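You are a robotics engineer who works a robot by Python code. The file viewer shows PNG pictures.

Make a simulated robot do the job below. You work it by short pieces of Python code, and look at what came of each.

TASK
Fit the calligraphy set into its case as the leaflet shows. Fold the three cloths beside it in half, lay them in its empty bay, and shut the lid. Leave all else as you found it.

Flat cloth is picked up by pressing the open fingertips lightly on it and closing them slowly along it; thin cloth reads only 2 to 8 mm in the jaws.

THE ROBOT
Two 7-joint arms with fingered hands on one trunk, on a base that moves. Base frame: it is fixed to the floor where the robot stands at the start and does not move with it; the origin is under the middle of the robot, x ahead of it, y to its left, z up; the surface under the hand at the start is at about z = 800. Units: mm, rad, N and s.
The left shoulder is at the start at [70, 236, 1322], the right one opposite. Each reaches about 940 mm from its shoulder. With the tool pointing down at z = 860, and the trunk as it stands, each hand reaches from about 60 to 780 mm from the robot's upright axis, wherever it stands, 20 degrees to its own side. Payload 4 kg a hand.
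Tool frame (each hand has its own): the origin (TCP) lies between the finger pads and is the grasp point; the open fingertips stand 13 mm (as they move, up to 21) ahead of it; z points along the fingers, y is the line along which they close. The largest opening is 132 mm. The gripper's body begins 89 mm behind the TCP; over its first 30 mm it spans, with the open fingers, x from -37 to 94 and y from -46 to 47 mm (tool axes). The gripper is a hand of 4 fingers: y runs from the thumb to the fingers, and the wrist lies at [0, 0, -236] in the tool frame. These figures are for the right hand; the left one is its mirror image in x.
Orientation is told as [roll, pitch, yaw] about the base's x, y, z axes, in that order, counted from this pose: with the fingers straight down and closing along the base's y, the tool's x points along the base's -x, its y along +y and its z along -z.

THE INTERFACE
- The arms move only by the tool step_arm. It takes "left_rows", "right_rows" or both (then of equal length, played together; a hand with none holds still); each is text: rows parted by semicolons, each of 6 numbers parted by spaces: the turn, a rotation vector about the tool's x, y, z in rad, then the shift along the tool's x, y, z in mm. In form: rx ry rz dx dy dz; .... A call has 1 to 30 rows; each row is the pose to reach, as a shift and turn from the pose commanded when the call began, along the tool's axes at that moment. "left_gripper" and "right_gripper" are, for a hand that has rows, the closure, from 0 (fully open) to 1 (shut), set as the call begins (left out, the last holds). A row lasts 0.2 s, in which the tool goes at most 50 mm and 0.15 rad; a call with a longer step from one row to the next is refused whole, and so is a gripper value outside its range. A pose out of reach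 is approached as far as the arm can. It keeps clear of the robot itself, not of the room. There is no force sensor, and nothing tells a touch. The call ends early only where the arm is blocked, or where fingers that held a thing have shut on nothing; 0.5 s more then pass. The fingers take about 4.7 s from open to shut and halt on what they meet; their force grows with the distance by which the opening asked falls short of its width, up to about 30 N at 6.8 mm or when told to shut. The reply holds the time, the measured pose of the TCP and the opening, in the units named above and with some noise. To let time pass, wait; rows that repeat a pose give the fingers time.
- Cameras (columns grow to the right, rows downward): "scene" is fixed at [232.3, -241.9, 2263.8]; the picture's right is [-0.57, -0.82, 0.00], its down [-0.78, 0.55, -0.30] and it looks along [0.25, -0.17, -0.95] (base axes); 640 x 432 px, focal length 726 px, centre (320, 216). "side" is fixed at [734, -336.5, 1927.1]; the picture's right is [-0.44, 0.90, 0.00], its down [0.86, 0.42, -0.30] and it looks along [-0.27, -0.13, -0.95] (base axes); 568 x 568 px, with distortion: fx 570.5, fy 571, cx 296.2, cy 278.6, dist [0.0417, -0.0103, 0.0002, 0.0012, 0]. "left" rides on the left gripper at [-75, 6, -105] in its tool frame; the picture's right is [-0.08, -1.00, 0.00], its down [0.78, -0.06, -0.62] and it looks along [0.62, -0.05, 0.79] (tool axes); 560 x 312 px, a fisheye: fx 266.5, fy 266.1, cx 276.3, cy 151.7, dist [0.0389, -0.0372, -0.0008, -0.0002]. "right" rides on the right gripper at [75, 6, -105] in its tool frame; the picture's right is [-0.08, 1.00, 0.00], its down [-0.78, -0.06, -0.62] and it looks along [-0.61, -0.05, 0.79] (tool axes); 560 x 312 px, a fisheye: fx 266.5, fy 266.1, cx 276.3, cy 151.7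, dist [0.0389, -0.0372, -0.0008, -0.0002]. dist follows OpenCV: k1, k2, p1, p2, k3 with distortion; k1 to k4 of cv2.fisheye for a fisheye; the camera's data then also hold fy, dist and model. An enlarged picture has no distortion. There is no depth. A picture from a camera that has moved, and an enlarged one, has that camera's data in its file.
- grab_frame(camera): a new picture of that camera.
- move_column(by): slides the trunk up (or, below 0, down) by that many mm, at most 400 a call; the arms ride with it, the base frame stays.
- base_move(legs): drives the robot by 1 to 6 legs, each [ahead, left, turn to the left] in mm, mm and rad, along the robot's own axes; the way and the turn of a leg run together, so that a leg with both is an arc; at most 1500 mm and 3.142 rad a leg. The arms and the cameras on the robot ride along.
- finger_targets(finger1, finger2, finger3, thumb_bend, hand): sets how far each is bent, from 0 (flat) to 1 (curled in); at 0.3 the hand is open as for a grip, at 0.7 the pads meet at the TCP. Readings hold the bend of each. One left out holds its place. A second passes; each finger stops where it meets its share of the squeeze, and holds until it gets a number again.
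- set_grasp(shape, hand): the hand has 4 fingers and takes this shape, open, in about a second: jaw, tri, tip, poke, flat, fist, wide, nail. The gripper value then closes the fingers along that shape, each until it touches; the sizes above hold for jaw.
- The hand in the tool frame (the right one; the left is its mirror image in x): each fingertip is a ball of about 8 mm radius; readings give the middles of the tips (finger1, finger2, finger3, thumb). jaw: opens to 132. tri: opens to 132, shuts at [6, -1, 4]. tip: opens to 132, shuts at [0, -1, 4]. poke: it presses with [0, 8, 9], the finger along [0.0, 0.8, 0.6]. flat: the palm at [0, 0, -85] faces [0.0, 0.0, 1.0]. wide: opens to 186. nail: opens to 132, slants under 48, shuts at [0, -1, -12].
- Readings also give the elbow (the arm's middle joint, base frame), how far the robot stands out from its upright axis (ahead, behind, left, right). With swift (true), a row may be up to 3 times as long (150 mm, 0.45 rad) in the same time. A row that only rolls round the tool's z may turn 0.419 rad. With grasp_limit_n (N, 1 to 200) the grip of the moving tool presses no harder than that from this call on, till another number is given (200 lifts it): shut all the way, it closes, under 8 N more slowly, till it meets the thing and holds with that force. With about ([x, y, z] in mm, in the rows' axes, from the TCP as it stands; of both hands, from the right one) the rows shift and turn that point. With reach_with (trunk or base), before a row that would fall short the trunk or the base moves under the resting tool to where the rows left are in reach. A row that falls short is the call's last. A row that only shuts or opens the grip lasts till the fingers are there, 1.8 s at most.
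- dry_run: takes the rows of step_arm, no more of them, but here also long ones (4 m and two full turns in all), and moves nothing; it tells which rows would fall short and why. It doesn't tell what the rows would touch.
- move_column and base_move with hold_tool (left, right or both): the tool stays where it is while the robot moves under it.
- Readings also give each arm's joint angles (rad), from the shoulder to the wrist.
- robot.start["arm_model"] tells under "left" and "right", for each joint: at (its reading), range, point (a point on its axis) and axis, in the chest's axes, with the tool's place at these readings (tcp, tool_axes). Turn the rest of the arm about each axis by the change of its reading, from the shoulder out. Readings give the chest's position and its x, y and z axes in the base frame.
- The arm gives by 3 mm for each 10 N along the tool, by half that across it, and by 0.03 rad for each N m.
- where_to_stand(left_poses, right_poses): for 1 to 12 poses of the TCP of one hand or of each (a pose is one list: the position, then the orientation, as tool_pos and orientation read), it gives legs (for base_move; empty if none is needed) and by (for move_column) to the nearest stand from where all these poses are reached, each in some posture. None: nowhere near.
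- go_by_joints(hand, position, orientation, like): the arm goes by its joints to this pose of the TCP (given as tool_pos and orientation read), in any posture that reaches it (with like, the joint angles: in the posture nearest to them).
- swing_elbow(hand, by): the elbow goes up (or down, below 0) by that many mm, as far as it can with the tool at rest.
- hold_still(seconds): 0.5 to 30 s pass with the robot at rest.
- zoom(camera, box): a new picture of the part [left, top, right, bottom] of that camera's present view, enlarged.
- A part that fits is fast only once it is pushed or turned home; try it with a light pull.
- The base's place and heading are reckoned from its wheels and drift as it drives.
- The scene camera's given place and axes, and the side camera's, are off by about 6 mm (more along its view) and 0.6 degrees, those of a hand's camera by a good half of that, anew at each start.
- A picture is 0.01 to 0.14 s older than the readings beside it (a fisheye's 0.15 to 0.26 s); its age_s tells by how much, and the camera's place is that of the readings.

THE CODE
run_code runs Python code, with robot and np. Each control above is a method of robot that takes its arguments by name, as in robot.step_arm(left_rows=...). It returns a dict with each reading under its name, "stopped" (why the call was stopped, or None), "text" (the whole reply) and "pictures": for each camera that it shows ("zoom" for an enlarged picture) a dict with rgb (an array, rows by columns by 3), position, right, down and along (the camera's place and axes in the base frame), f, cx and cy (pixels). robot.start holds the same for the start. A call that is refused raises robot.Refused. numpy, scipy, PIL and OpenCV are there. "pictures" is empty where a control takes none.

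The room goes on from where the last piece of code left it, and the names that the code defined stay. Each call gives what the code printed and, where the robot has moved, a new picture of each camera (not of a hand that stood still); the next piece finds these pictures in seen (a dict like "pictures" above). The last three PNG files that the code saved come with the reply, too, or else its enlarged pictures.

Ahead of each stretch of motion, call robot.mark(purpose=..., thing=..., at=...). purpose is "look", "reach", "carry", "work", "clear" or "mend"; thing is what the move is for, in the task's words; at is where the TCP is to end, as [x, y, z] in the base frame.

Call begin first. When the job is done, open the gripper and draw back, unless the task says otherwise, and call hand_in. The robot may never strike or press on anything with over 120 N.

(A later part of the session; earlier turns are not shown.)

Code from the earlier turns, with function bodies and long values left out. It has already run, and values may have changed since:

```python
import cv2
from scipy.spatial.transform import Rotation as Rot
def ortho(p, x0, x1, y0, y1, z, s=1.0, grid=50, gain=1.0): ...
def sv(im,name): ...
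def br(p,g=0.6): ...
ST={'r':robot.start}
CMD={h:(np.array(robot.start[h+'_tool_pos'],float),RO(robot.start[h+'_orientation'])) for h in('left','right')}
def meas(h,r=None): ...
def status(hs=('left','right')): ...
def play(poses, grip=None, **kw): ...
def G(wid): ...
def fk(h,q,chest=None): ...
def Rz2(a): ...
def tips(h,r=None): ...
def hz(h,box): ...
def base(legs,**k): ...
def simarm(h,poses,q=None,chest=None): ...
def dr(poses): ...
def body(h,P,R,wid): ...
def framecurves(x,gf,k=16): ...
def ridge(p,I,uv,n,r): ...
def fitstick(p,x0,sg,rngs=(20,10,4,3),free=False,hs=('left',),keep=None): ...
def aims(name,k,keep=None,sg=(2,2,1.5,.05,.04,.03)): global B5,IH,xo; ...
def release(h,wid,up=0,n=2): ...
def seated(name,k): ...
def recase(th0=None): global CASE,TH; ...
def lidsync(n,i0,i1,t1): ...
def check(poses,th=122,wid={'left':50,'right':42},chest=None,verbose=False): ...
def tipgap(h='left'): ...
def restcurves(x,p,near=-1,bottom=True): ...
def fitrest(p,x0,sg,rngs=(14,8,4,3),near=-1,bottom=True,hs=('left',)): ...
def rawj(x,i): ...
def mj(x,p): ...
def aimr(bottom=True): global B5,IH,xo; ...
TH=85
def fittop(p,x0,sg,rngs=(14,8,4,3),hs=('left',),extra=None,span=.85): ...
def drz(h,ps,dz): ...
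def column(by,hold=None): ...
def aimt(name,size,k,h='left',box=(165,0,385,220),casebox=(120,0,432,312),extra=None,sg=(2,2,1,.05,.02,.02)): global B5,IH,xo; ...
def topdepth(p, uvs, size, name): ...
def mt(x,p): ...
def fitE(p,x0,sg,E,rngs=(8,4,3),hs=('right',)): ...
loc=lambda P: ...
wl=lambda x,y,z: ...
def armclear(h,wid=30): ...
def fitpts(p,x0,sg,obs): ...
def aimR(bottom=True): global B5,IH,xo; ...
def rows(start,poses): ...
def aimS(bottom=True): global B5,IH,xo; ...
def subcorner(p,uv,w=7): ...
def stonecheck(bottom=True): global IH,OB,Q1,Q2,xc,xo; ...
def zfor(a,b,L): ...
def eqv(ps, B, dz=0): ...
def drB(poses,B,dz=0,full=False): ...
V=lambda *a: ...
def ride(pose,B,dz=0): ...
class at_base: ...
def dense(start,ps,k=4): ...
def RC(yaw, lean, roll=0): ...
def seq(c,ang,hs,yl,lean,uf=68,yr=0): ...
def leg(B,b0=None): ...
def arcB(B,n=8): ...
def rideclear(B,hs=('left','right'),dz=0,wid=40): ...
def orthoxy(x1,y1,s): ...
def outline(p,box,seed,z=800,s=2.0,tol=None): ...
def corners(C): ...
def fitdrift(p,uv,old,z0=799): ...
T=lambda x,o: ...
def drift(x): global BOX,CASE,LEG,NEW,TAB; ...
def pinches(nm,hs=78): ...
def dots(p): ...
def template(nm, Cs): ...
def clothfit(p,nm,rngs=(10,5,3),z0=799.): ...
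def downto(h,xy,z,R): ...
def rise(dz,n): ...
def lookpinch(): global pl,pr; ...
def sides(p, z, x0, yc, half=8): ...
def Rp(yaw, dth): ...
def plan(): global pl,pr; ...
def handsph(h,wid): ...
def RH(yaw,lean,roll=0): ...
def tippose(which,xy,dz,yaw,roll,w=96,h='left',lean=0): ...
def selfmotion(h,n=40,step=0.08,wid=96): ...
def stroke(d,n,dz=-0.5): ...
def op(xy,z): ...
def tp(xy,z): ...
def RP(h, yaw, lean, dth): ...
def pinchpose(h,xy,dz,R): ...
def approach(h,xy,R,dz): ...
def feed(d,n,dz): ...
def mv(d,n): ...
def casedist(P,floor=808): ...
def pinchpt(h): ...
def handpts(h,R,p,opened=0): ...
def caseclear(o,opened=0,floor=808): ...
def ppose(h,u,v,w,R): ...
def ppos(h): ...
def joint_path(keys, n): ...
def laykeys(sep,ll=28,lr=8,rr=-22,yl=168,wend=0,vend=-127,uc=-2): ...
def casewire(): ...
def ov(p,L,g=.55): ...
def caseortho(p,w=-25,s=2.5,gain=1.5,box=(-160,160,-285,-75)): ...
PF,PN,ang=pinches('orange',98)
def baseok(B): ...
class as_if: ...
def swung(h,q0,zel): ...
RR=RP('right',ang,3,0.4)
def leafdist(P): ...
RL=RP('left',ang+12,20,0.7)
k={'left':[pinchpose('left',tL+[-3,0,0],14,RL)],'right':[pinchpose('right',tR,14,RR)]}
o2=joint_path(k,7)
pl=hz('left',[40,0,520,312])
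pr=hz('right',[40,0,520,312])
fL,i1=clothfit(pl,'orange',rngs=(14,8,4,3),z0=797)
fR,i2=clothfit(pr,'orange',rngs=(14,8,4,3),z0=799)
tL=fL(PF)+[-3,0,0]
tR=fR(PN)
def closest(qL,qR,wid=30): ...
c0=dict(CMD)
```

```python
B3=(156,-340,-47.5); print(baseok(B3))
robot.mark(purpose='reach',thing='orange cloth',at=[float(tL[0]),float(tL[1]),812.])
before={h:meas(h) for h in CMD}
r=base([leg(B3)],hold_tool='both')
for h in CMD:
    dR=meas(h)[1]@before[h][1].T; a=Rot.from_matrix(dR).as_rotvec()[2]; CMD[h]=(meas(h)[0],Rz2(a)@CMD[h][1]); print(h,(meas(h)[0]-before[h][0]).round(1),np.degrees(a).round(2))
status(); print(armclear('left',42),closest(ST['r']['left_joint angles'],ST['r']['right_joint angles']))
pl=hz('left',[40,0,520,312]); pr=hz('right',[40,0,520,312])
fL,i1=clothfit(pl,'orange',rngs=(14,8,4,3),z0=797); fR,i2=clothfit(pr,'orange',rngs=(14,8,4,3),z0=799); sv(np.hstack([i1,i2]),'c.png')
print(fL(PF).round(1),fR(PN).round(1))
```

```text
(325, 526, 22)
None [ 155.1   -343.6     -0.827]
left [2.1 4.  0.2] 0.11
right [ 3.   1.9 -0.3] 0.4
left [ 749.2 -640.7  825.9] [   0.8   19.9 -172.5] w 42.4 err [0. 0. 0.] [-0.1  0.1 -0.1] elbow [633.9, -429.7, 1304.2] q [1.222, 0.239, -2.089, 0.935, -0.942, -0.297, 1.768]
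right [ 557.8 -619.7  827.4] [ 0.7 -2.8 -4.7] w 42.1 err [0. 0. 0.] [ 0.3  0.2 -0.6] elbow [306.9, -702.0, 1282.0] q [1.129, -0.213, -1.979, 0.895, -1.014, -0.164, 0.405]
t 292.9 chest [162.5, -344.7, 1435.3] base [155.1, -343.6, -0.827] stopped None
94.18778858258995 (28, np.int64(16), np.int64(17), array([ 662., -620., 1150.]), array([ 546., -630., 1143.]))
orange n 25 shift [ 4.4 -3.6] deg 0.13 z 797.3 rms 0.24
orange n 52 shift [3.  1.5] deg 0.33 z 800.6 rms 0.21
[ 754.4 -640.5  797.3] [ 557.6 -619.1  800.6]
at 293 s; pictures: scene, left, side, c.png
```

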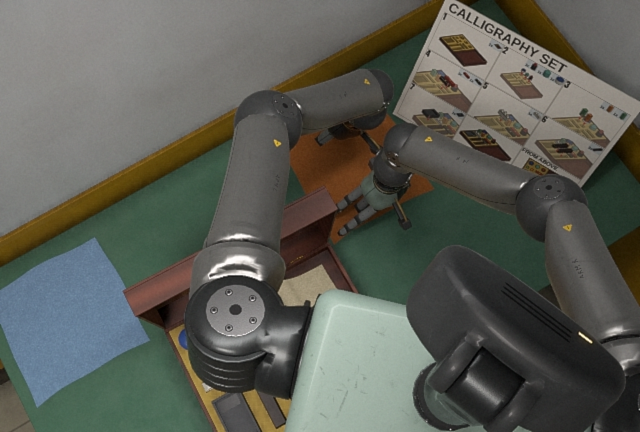

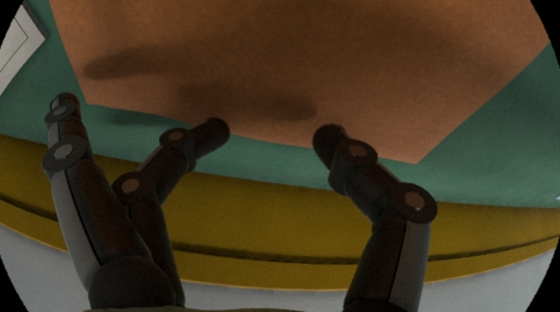

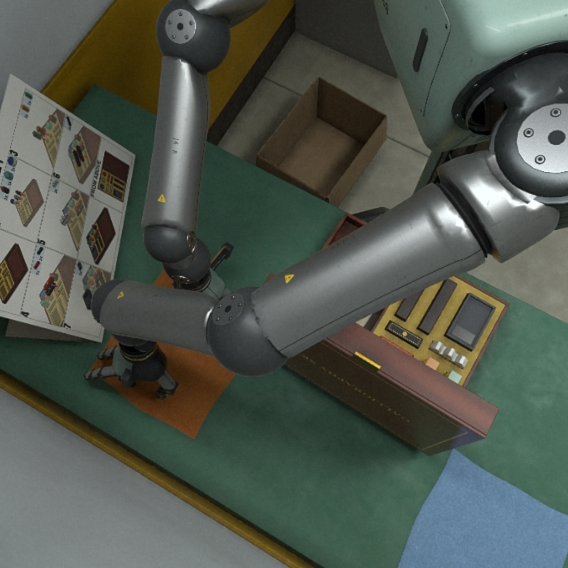

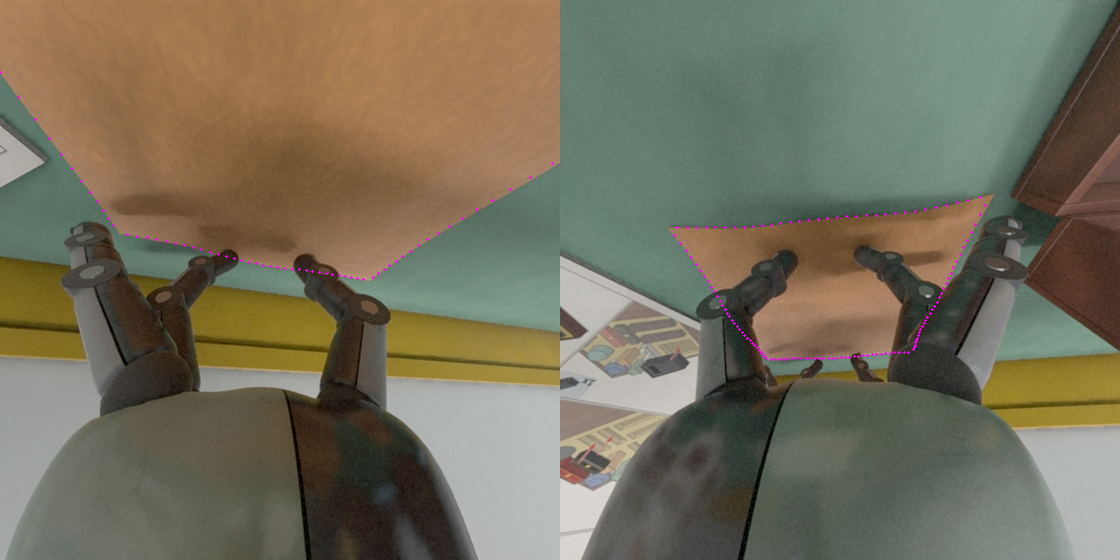

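```python
RL=RP('left',ang+12,15,0.7); RR=RP('right',ang,3,0.2)
tL=fL(PF)+[-3,-1,0]; tR=fR(PN)+[1,1,0]
def approach(h,xy,R,dz):
    b=pinchpose(h,xy,dz+6,R); return dense(CMD[h],[b],2)+[pinchpose(h,xy,z,R) for z in(dz+2,dz)]
o={'left':approach('left',tL,RL,0.8),'right':approach('right',tR,RR,0.2)}
play(o); lookpinch(); print(armclear('left',38),tips('left').round(1),tips('right').round(1))
```

```text
left [ 749.2 -644.   813.2] [   1.1   15.1 -172.4] w 42.4 err [-0.9 -2.4  0.5] [-0.4 -0.2  0. ] elbow [630.1, -428.1, 1294.9] q [1.196, 0.234, -2.068, 0.845, -0.904, -0.19, 1.691]
right [ 558.1 -618.1  813.7] [ 0.6 -2.7 -5.3] w 42.1 err [-0.3  0.   0.4] [ 0.4  0.3 -0.7] elbow [307.8, -690.1, 1274.1] q [1.098, -0.239, -1.995, 0.826, -0.995, -0.155, 0.384]
t 294.7 chest [162.2, -345.1, 1435.3] base [155.1, -343.6, -0.827] stopped None
[[-23.2, 101.9, -11.8], [-0.4, 29.3, 4.8], [22.6, 102.2, -11.9], [-1.0, -30.3, 2.6]] [[23.3, 101.9, -12.4], [-0.5, 29.1, 4.5], [-22.8, 101.3, -10.6], [-0.2, -31.5, 3.0]]
93.84988111523296 [[ 736.9 -748.2  820.4]
 [ 753.8 -673.   809. ]
 [ 780.7 -742.7  832.5]
 [ 745.1 -614.   809.9]] [[ 543.6 -514.6  826. ]
 [ 561.5 -589.1  809.5]
 [ 589.5 -519.4  826.4]
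 [ 555.6 -649.5  810.4]]
at 295 s; pictures: scene, right, left, side, a.png
```

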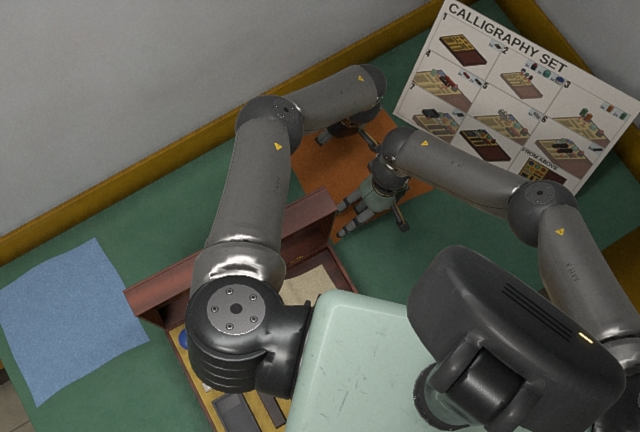

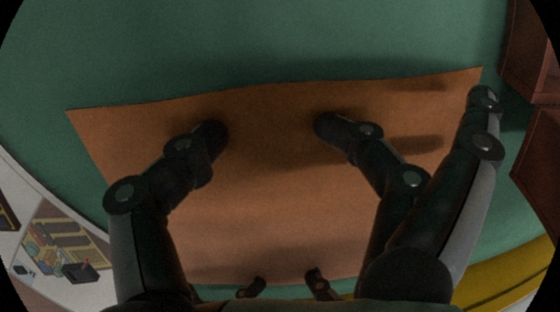

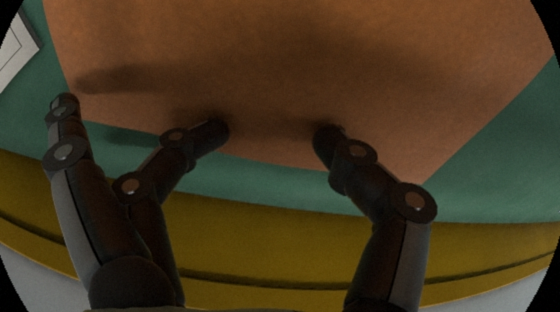

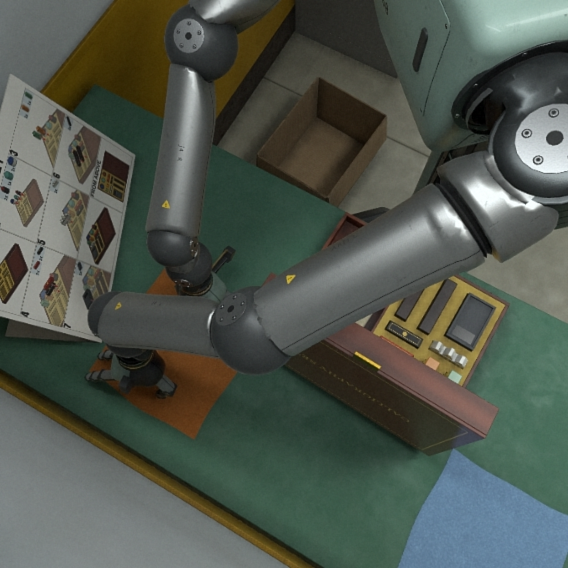

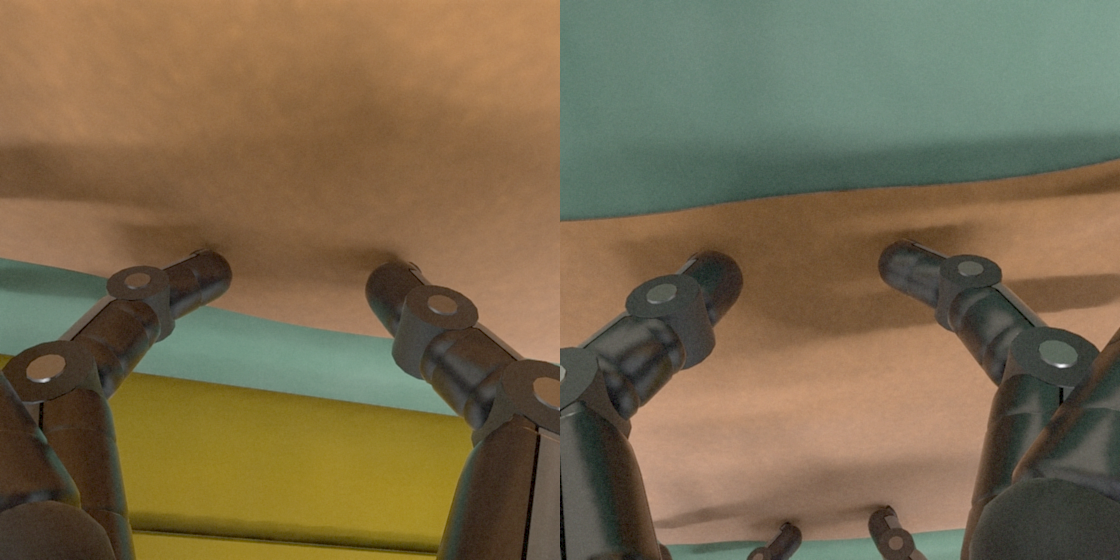

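```python
def press(dz):
    z0={h:meas(h)[0][2] for h in dz}; play({h:[(CMD[h][0]+[0,0,-dz[h]],CMD[h][1])] for h in dz})
    o={h:round(dz[h]-(z0[h]-meas(h)[0][2]),2) for h in dz}; print('give',o,{h:(meas(h)[0]-CMD[h][0]).round(1) for h in dz},{h:np.degrees(ST['r'][h+'_orientation']).round(2) for h in dz}); return o
robot.mark(purpose='work',thing='orange cloth',at=[float(x) for x in CMD['left'][0]])
g=press({'left':1.3,'right':1.3})
if min(g.values())>0.6:
    try: play(feed({'left':19,'right':11},8,{'left':0.3,'right':0.3}),{'left':1.0,'right':1.0},grasp_limit_n=15)
    except RuntimeError: pass
lookpinch(); a=hz('right',[200,50,330,180]); b=hz('left',[220,90,350,220]); sv(np.hstack([br(b,.5),br(a,.5)]),'c.png')
```

```text
give {'left': np.float64(0.6), 'right': np.float64(1.2)} {'left': array([-1.2, -1.7,  1.1]), 'right': array([-0.4, -0.1,  1.6])} {'left': array([   1.09,   15.13, -172.4 ]), 'right': array([ 0.57, -2.69, -5.27])}
left [ 748.9 -643.3  812.5] [   1.1   15.1 -172.4] w 42.4 err [-1.2 -1.7  1.1] [-0.4 -0.2  0. ] elbow [630.1, -428.1, 1294.9] q [1.194, 0.234, -2.068, 0.845, -0.902, -0.192, 1.691]
right [ 558.  -618.2  813.6] [ 0.6 -2.7 -5.3] w 42.1 err [-0.4 -0.1  1.6] [ 0.4  0.3 -0.7] elbow [308.1, -690.1, 1273.0] q [1.098, -0.239, -1.995, 0.826, -0.993, -0.155, 0.384]
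t 295.1 chest [162.0, -344.8, 1435.4] base [155.1, -343.6, -0.827] stopped None
[[-23.2, 101.9, -11.8], [-0.4, 29.3, 4.8], [22.6, 102.2, -11.9], [-1.0, -30.3, 2.6]] [[23.3, 101.9, -12.4], [-0.5, 29.1, 4.5], [-22.8, 101.3, -10.6], [-0.2, -31.5, 3.0]]
at 295 s; pictures: scene, side, a.png, c.png
```

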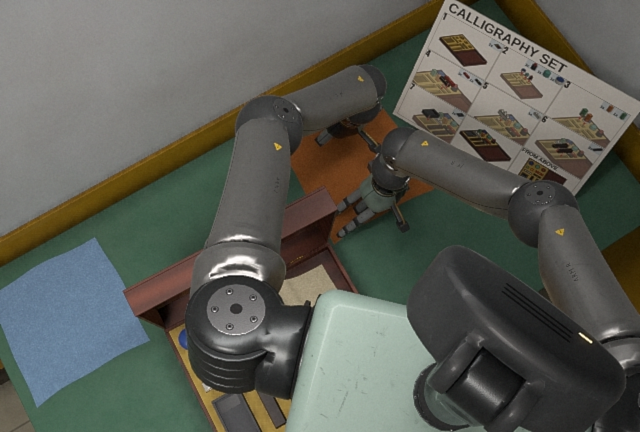

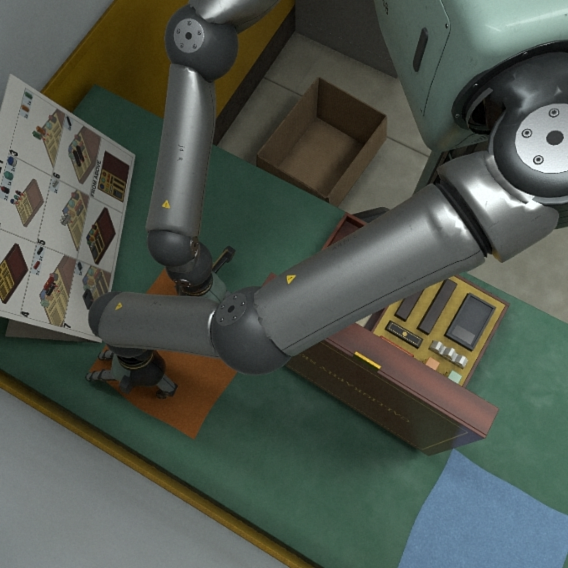

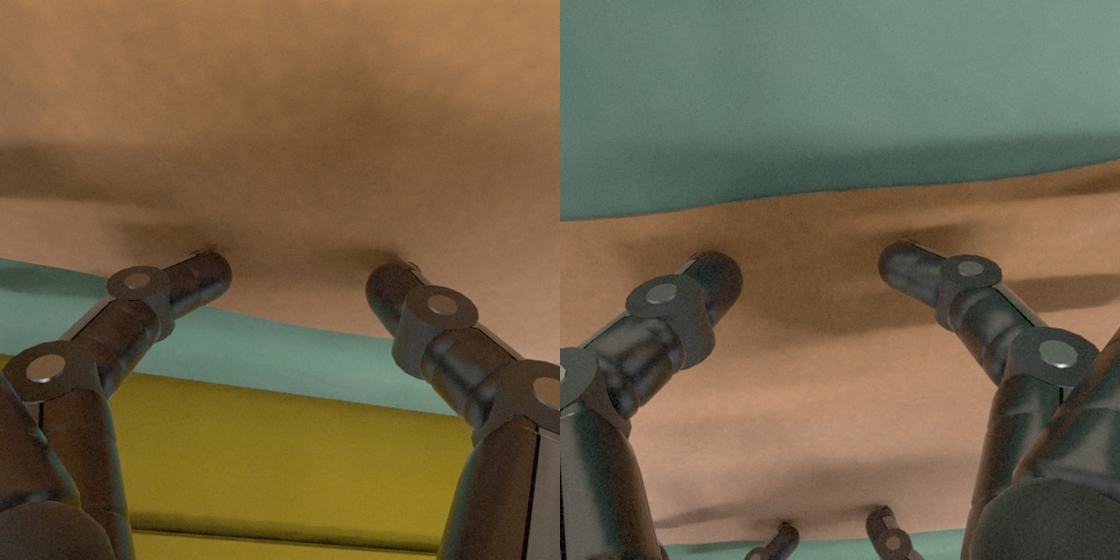

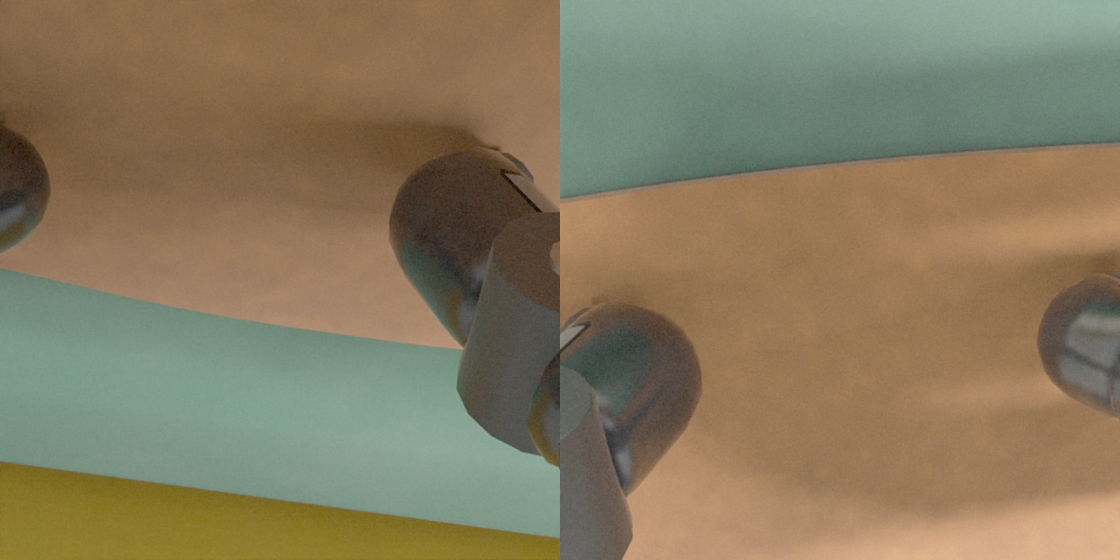

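```python
o=feed({'left':19,'right':11},8,{'left':0.3,'right':0.2}); o['left']=[(p+[0,0,-0.7],R) for p,R in o['left']]
try: play(o,{'left':1.0,'right':1.0},grasp_limit_n=15)
except RuntimeError: pass
lookpinch(); a=hz('right',[200,50,330,180]); b=hz('left',[220,90,350,220]); sv(np.hstack([br(b,.5),br(a,.5)]),'c.png')
```

```text
left [ 751.2 -661.6  813. ] [   0.7   15.2 -172.4] w 8.6 err [-1.3 -1.2  2. ] [ 0.  -0.2  0.1] elbow [609.1, -448.0, 1286.9] q [1.173, 0.148, -2.07, 0.686, -0.916, -0.129, 1.644]
right [ 557.7 -608.7  814. ] [ 0.4 -2.6 -5.3] w 15.6 err [-1.5 -1.5  1.8] [ 0.2  0.3 -0.8] elbow [310.1, -685.1, 1272.0] q [1.091, -0.255, -1.993, 0.822, -1.002, -0.168, 0.394]
t 297.2 chest [161.0, -344.2, 1435.4] base [155.1, -343.6, -0.827] stopped None
[[-23.2, 101.9, -11.8], [0.0, 6.5, 5.2], [22.6, 102.2, -11.9], [-0.2, -20.1, 3.8]] [[23.3, 101.9, -12.4], [0.7, 4.8, 5.6], [-23.4, 99.7, -9.8], [-0.2, -31.1, 4.6]]
at 298 s; pictures: scene, right, left, side, a.png, c.png
```

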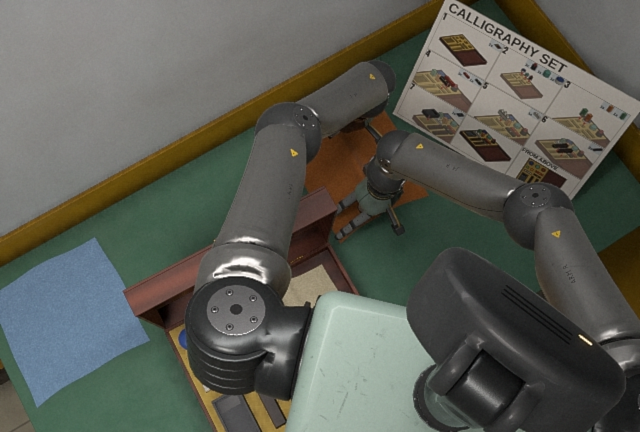

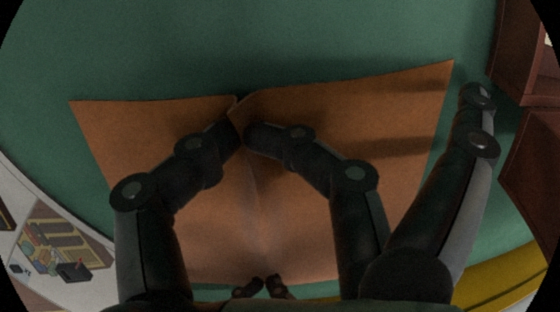

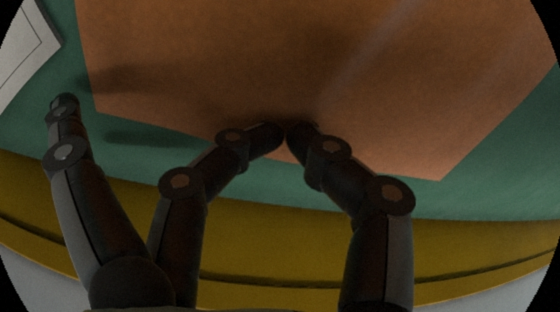

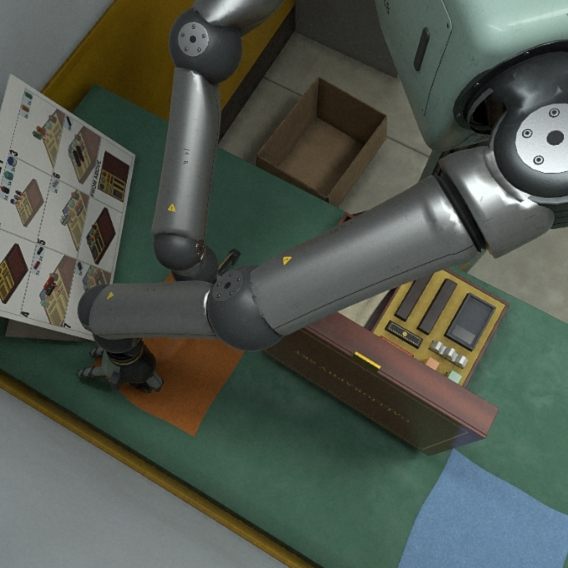

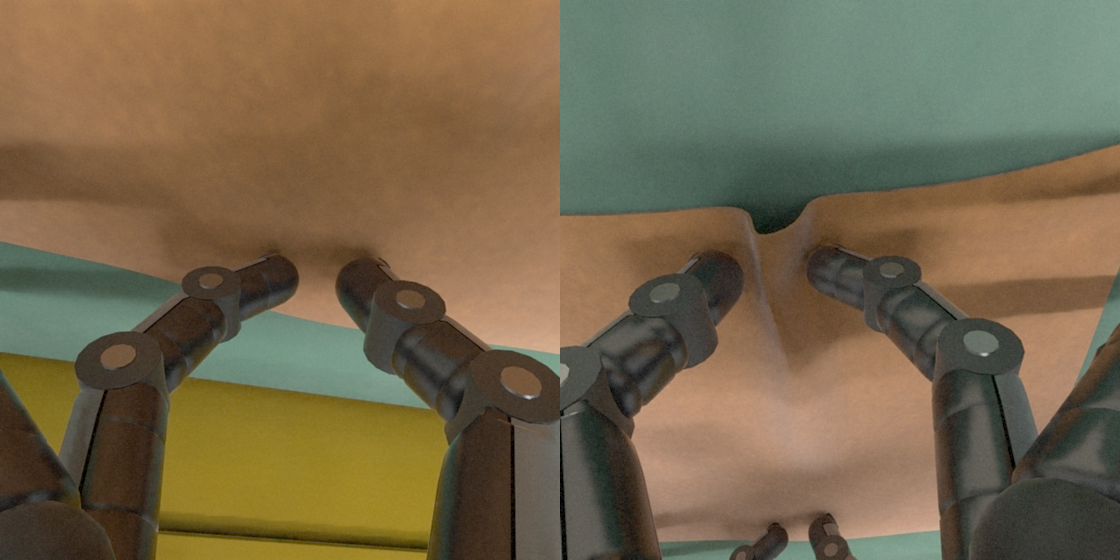

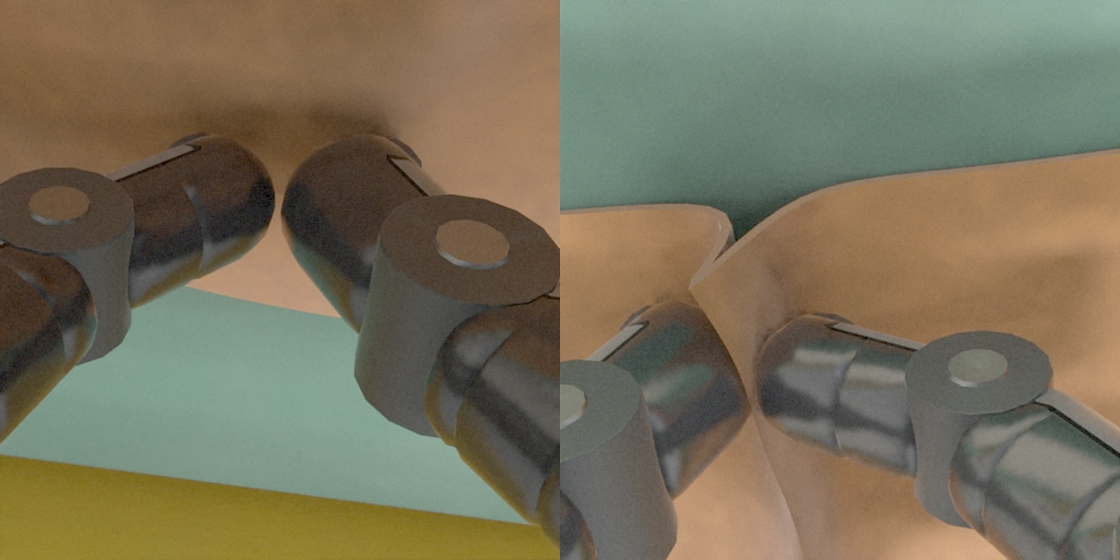

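```python
robot.mark(purpose='mend',thing='orange cloth',at=[float(tL[0]),float(tL[1]),812.])
y=CMD['left'][1][:,1]*[1,1,0]
play({'left':[(CMD['left'][0]+[0,0,7],CMD['left'][1])],'right':[(CMD['right'][0]+[0,0,5],CMD['right'][1])]})
off={h:CMD[h][0]-meas(h)[0] for h in CMD}; status()
column(-38,'both'); status()
RL=RP('left',ang+10,3,0.2)
o={'left':dense(CMD['left'],[pinchpose('left',tL,10,RL)],7)}
pl_=pinchpose('left',tL,-1,RL); y=RL[:,1]*[1,1,0]
check({'left':o['left']+dense(o['left'][-1],[pl_,(pl_[0]+15*y,RL)],2)},TH,{'left':30,'right':10}); dr({'left':o['left']+dense(o['left'][-1],[pl_,(pl_[0]+15*y,RL)],2)})
c,r=handsph('left',20); print((leafdist(c@RL.T+pl_[0]+15*y)-r).min())
```

```text
left [ 751.3 -663.1  818.5] [   0.8   15.  -172.5] w 0.0 err [-1.2 -2.7  0.5] [-0.1 -0.  -0. ] elbow [614.8, -445.9, 1291.8] q [1.189, 0.166, -2.059, 0.726, -0.927, -0.143, 1.653]
right [ 558.1 -608.   817.5] [ 0.7 -2.6 -5.3] w 8.6 err [-1.1 -0.8  0.3] [ 0.5  0.4 -0.7] elbow [309.0, -689.1, 1274.0] q [1.1, -0.244, -1.984, 0.848, -1.007, -0.173, 0.405]
t 298.5 chest [162.3, -345.4, 1435.2] base [155.1, -343.7, -0.827] stopped None
column None [162.0, -344.9, 1398.7]
left [ 751.6 -662.3  818.6] [   0.9   15.  -172.4] w 0.0 err [0. 0. 0.] [-0.2 -0.   0.1] elbow [638.0, -434.8, 1284.0] q [1.272, 0.237, -2.046, 0.899, -0.986, -0.178, 1.716]
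right [ 557.7 -607.4  818.2] [ 0.6 -2.6 -5.3] w 8.6 err [0. 0. 0.] [ 0.5  0.4 -0.7] elbow [309.1, -710.9, 1259.0] q [1.173, -0.195, -1.939, 0.998, -1.075, -0.195, 0.483]
t 299.9 chest [162.0, -344.9, 1398.7] base [155.0, -343.6, -0.827] stopped None
left rows 11 ik err 0.3 lid: arm 99 (row 0) hand 176 (row 8) wall 57 elbow [ 635. -437. 1273.] q [ 1.24  0.22 -2.04  0.68 -0.97  0.13  1.52]
arm to arm 47
every row is in reach
28.28587370518425
at 300 s; pictures: scene, right, left, side
```

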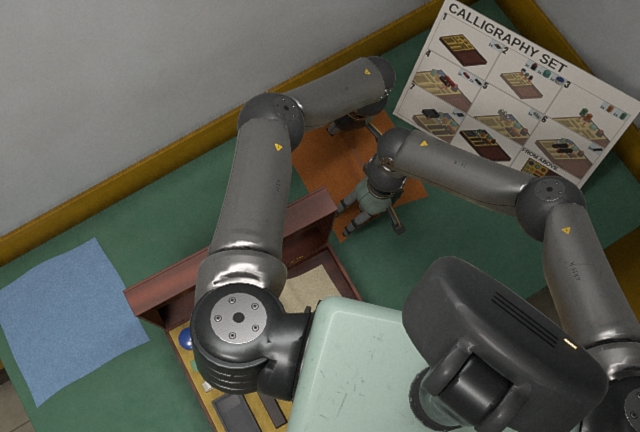

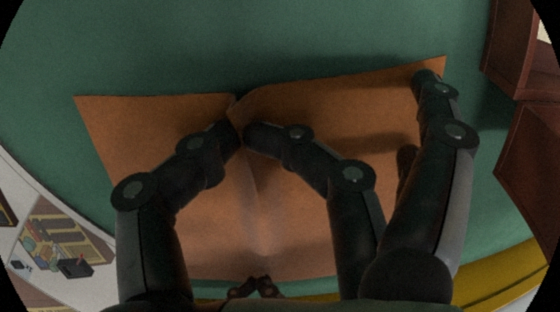

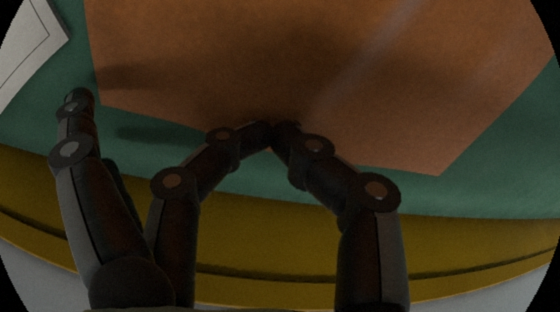

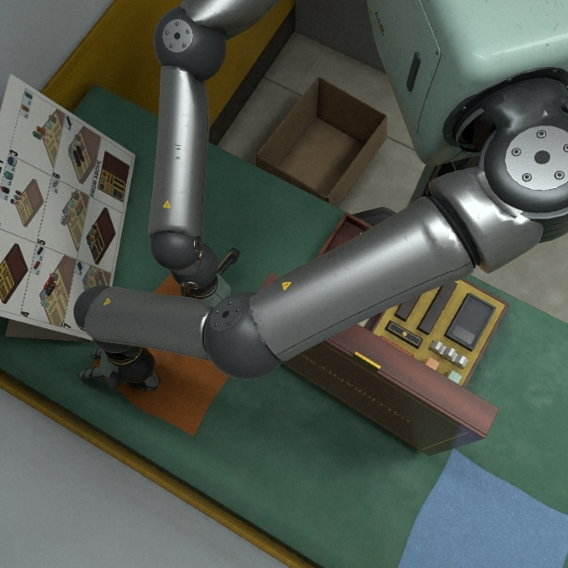

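```python
robot.mark(purpose='reach',thing='orange cloth',at=[float(tL[0]),float(tL[1]),812.])
play(o,{'left':G(44)}); status(('left',)); 
pl=hz('left',[40,0,520,312]); sv(br(pl),'a.png')
for x_ in(700,730,750): sides(pl,797.3,x_,-640)
i1=ortho(pl,600,820,-800,-480,797.3,s=2.5,grid=20,gain=1.7)
for p in tips('left')[[1,3]]: cv2.circle(i1,(int((-480-p[1])*2.5),int((820-p[0])*2.5)),4,(255,0,255),-1)
sv(i1,'b.png'); print(tips('left').round(1))
```

```text
left [ 750.5 -641.4  821.6] [   0.2    2.7 -174.5] w 42.6 err [-0.6  0.1 -0.5] [-0.   0.3  0. ] elbow [657.0, -410.8, 1289.0] q [1.278, 0.328, -1.998, 0.876, -0.983, 0.049, 1.56]
t 302.1 chest [162.3, -344.9, 1398.7] base [155.1, -343.6, -0.827] stopped None
x 700 edges [-763.5 -518. ] width 245.5 mid -640.75
x 730 edges [-765.5 -520.5] width 245.0 mid -643.0
x 750 edges [-776.5 -520.5] width 256.0 mid -648.5
[[ 737.1 -744.7  833.4]
 [ 752.9 -670.9  816.2]
 [ 782.5 -739.9  834. ]
 [ 748.1 -609.1  818. ]]
at 302 s; pictures: scene, left, side, a.png, b.png
```

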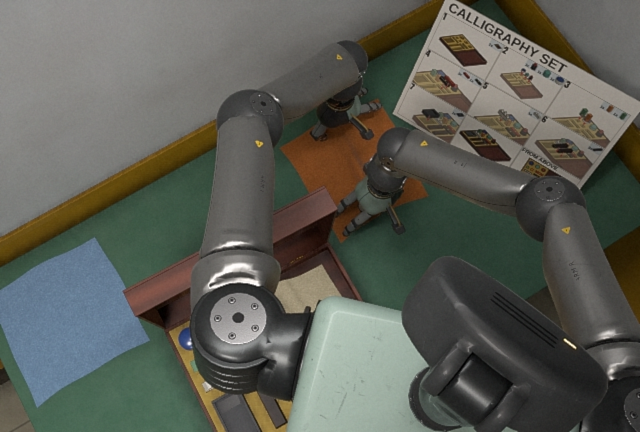

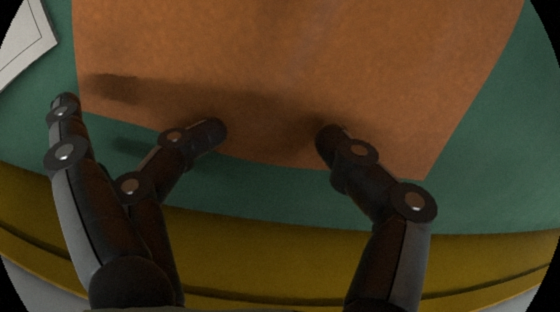

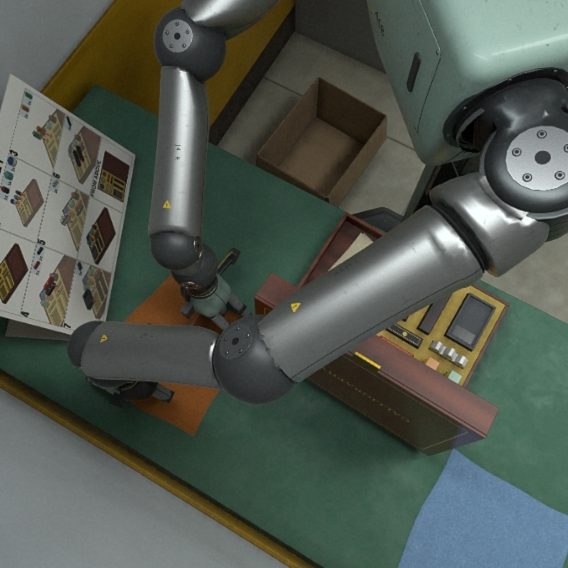

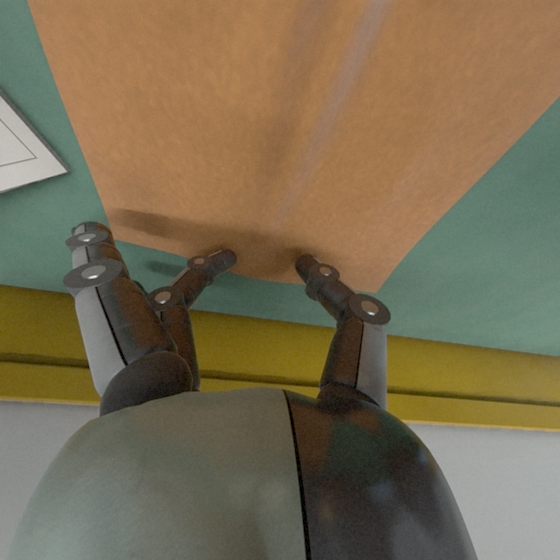

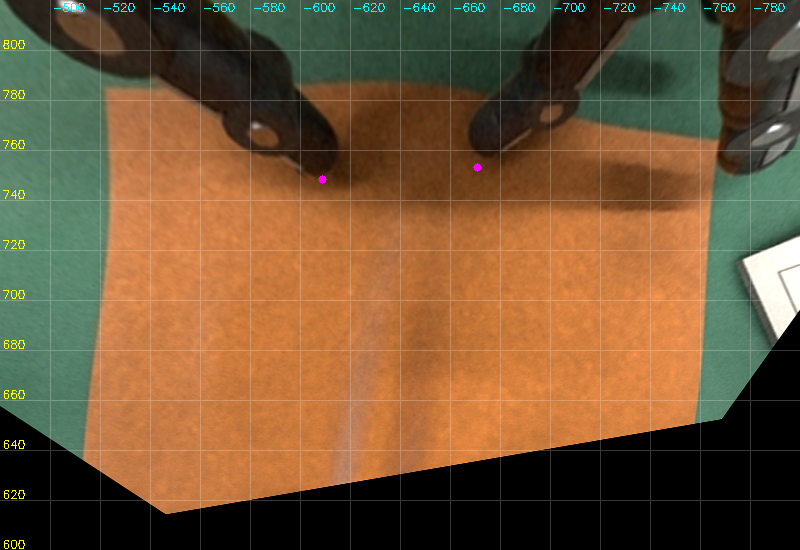

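```python
RL=RP('left',ang+10,3,0.55)
play({'left':approach('left',(752,-646.5),RL,-0.5)}); status(('left',)); print(tips('left').round(1))
e=(meas('left')[0]-CMD['left'][0])[2]+0.3
robot.mark(purpose='work',thing='orange cloth',at=[float(x) for x in CMD['left'][0]])
o=feed({'left':15},9,{'left':0.3}); o['left']=[(p+[0,0,float(np.clip(e-2.0,-1.5,1.5))],R) for p,R in o['left']]
try: play(o,{'left':1.0},grasp_limit_n=15)
except RuntimeError: pass
lookpinch(); a=hz('right',[200,50,330,180]); b=hz('left',[220,90,350,220]); sv(np.hstack([br(b,.5),br(a,.5)]),'c.png')
```

```text
left [ 751.7 -646.6  812.5] [   0.5    3.  -174.5] w 42.6 err [-0.  -0.1  0.9] [0. 0. 0.] elbow [648.2, -419.0, 1281.0] q [1.255, 0.293, -2.005, 0.812, -0.967, 0.061, 1.543]
t 303.2 chest [162.0, -344.6, 1398.8] base [155.1, -343.6, -0.827] stopped None
[[ 738.2 -749.8  824.8]
 [ 754.1 -676.2  807.2]
 [ 783.6 -745.   825.6]
 [ 749.3 -614.3  808.7]]
left [ 753.4 -663.2  812. ] [   0.5    3.1 -174.5] w 20.3 err [ 0.2 -1.8  0.9] [ 0.  -0.1  0. ] elbow [631.0, -438.9, 1275.0] q [1.243, 0.218, -2.019, 0.681, -0.974, 0.115, 1.511]
right [ 557.9 -607.6  818. ] [ 0.7 -2.6 -5.3] w 8.6 err [ 0.2 -0.2 -0.2] [ 0.5  0.4 -0.7] elbow [309.0, -711.1, 1257.9] q [1.171, -0.197, -1.939, 0.995, -1.073, -0.194, 0.482]
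t 305.5 chest [161.8, -344.9, 1398.7] base [155.1, -343.7, -0.827] stopped None
[[-22.6, 101.6, -12.6], [0.8, 6.1, 5.6], [22.9, 100.3, -10.3], [-0.3, -32.3, 3.7]] [[22.8, 77.3, 4.0], [-0.6, -7.0, 0.8], [-23.2, 78.2, 4.1], [0.2, -23.0, 3.2]]
at 305 s; pictures: scene, left, side, a.png, c.png
```

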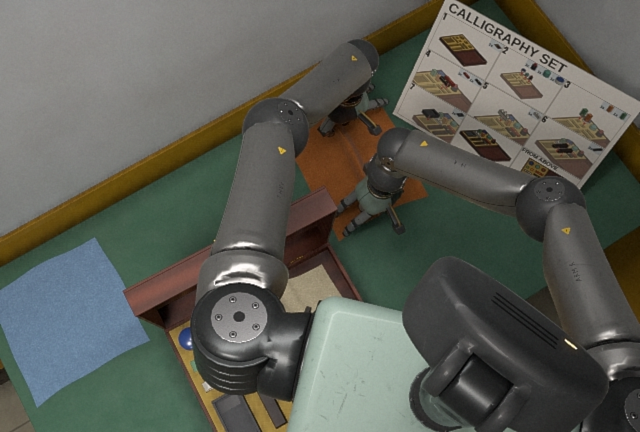

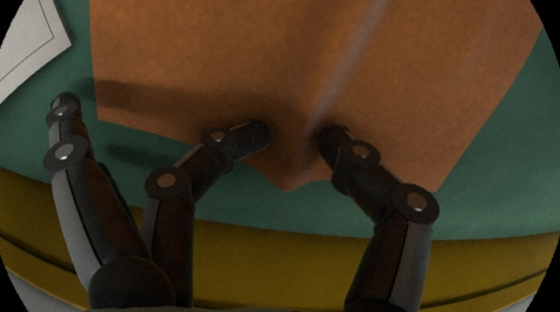

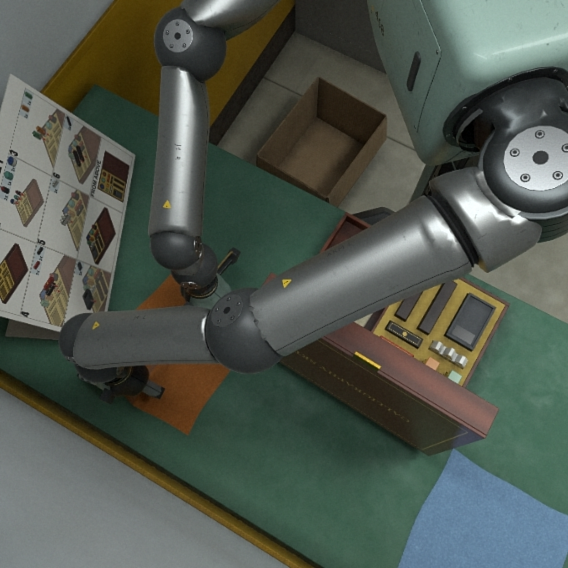

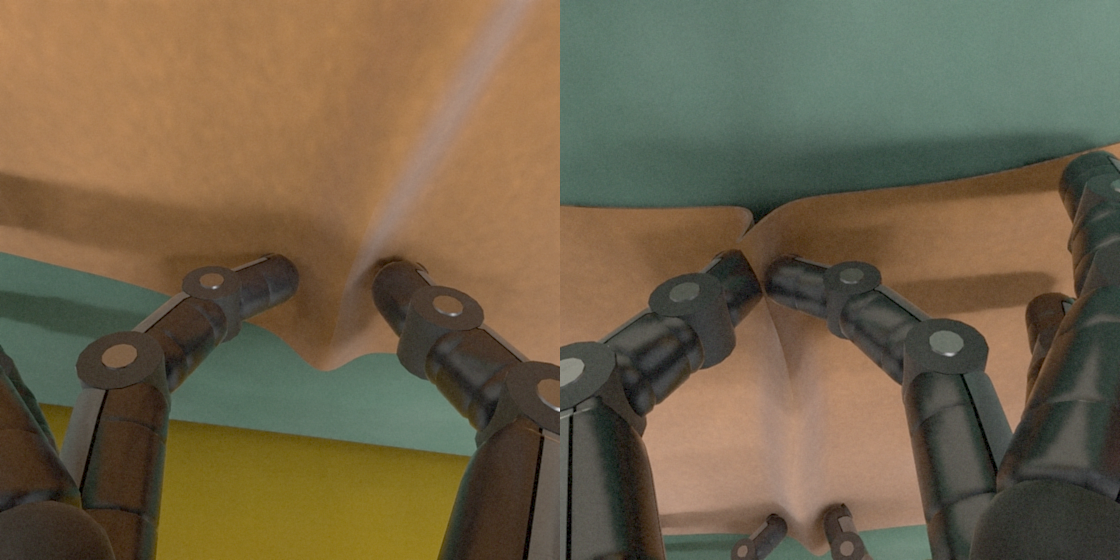

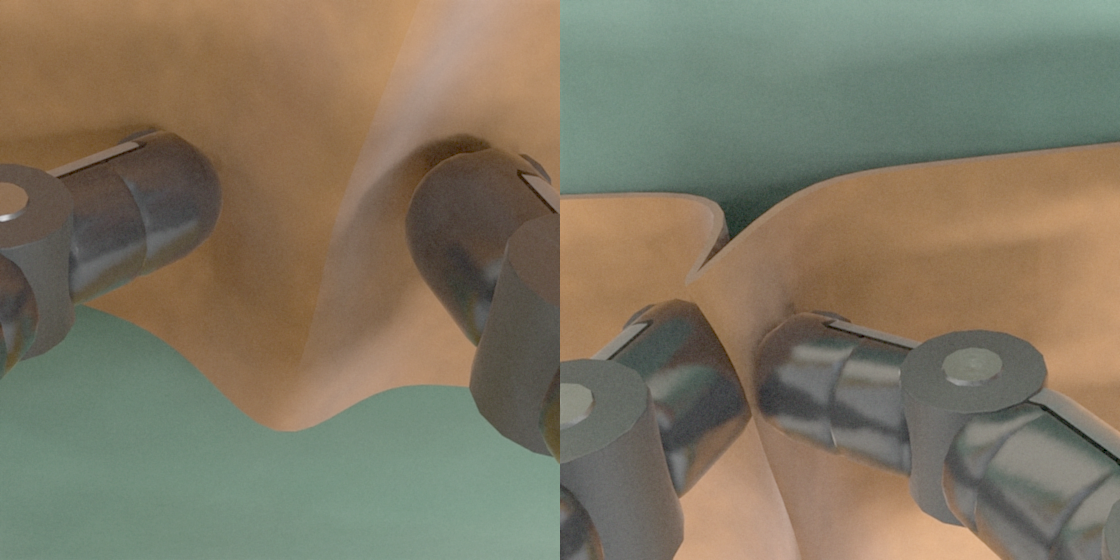

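```python
o=feed({'left':6},6,{'left':0.5})
try: play(o)
except RuntimeError: pass
lookpinch(); a=hz('right',[200,50,330,180]); b=hz('left',[220,90,350,220]); sv(np.hstack([br(b,.5),br(a,.5)]),'c.png')
```

```text
left [ 753.8 -667.2  811.6] [   0.4    3.  -174.5] w 9.1 err [0.1 0.2 0. ] [0.1 0.  0.1] elbow [624.0, -445.0, 1272.2] q [1.237, 0.19, -2.028, 0.632, -0.977, 0.136, 1.501]
right [ 558.1 -607.4  818. ] [ 0.7 -2.6 -5.3] w 8.6 err [ 0.4  0.  -0.2] [ 0.5  0.4 -0.7] elbow [309.0, -711.1, 1257.9] q [1.171, -0.197, -1.939, 0.995, -1.073, -0.194, 0.482]
t 307.2 chest [162.0, -344.6, 1398.7] base [155.1, -343.6, -0.827] stopped None
[[-22.9, 83.0, 1.8], [0.3, -8.6, 1.0], [22.7, 78.9, 4.0], [0.3, -24.9, 3.7]] [[22.8, 77.3, 4.0], [-0.6, -7.0, 0.8], [-23.2, 78.2, 4.1], [0.2, -23.0, 3.2]]
at 307 s; pictures: scene, left, side, a.png, c.png
```

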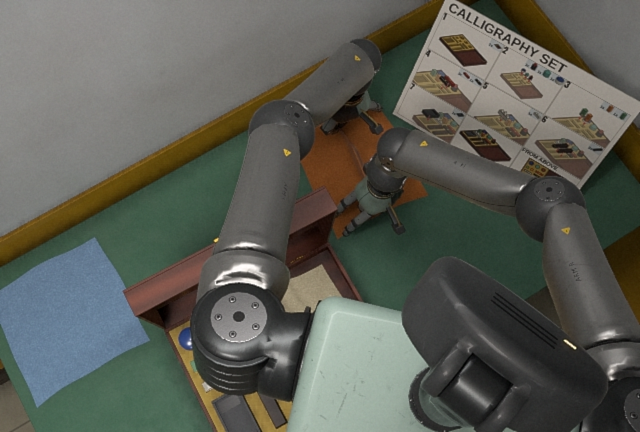

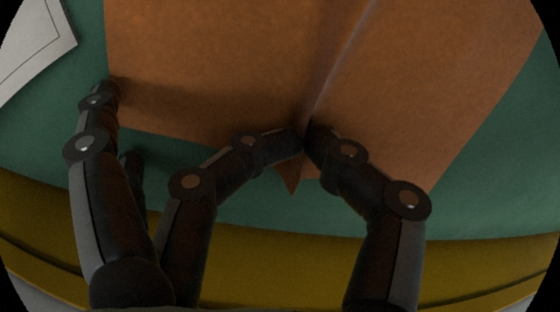

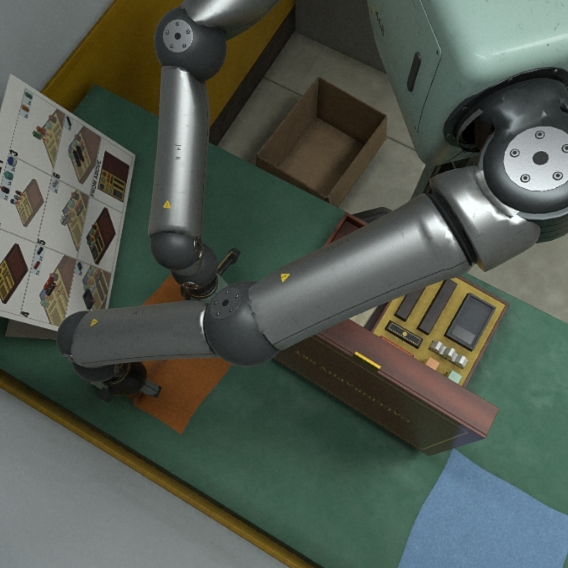

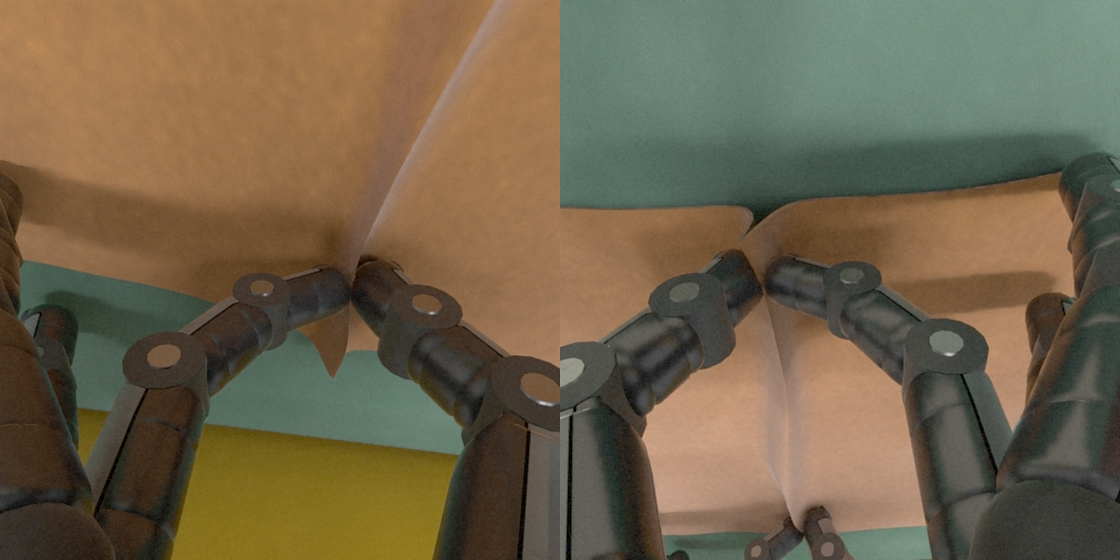

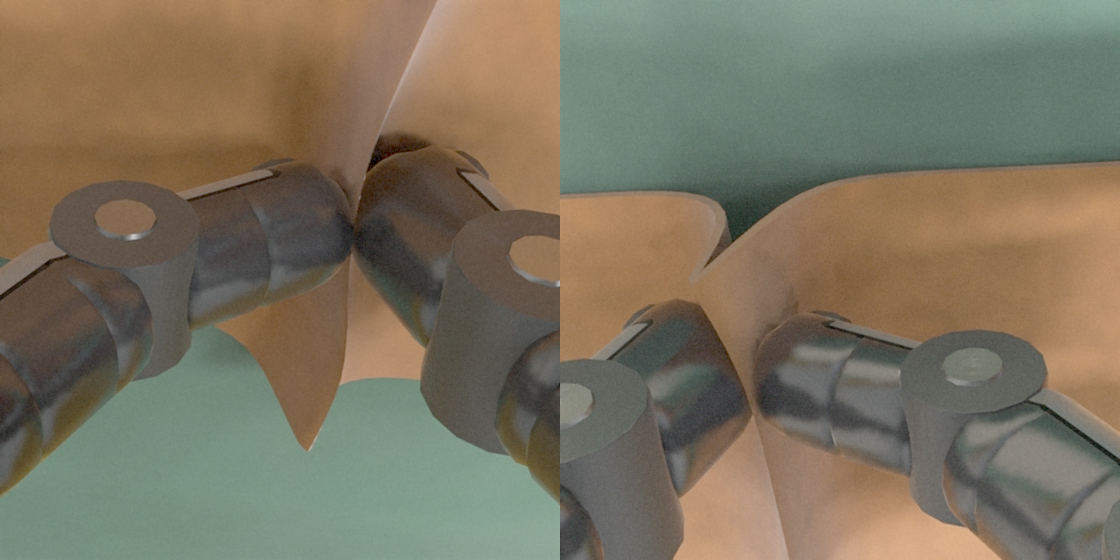

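```python
robot.mark(purpose='work',thing='orange cloth',at=[float(x) for x in CMD['left'][0]+[0,0,55]])
try: play({'left':[(CMD['left'][0]+V(-2*t,0,18*t),CMD['left'][1]) for t in(.15,.4,.7,1)],'right':[(CMD['right'][0]+V(0,0,12*t),CMD['right'][1]) for t in(.15,.4,.7,1)]})
except RuntimeError: pass
a=hz('right',[225,235,305,305]); b=hz('left',[220,90,350,220]); sv(np.hstack([br(b,.5),br(a,.45)]),'c.png'); status()
```

```text
left [ 751.6 -667.4  829.2] [   0.5    3.  -174.6] w 8.8 err [-0.1 -0.  -0.4] [ 0.  0. -0.] elbow [639.2, -435.0, 1286.0] q [1.276, 0.243, -1.993, 0.745, -1.007, 0.089, 1.529]
right [ 558.3 -607.9  830.1] [ 0.6 -2.6 -5.3] w 8.6 err [ 0.6 -0.5 -0.1] [ 0.5  0.4 -0.7] elbow [308.0, -717.0, 1265.1] q [1.192, -0.183, -1.92, 1.037, -1.098, -0.201, 0.503]
t 308.4 chest [162.3, -345.1, 1398.7] base [155.1, -343.6, -0.827] stopped None
at 308 s; pictures: scene, right, left, side, c.png
```

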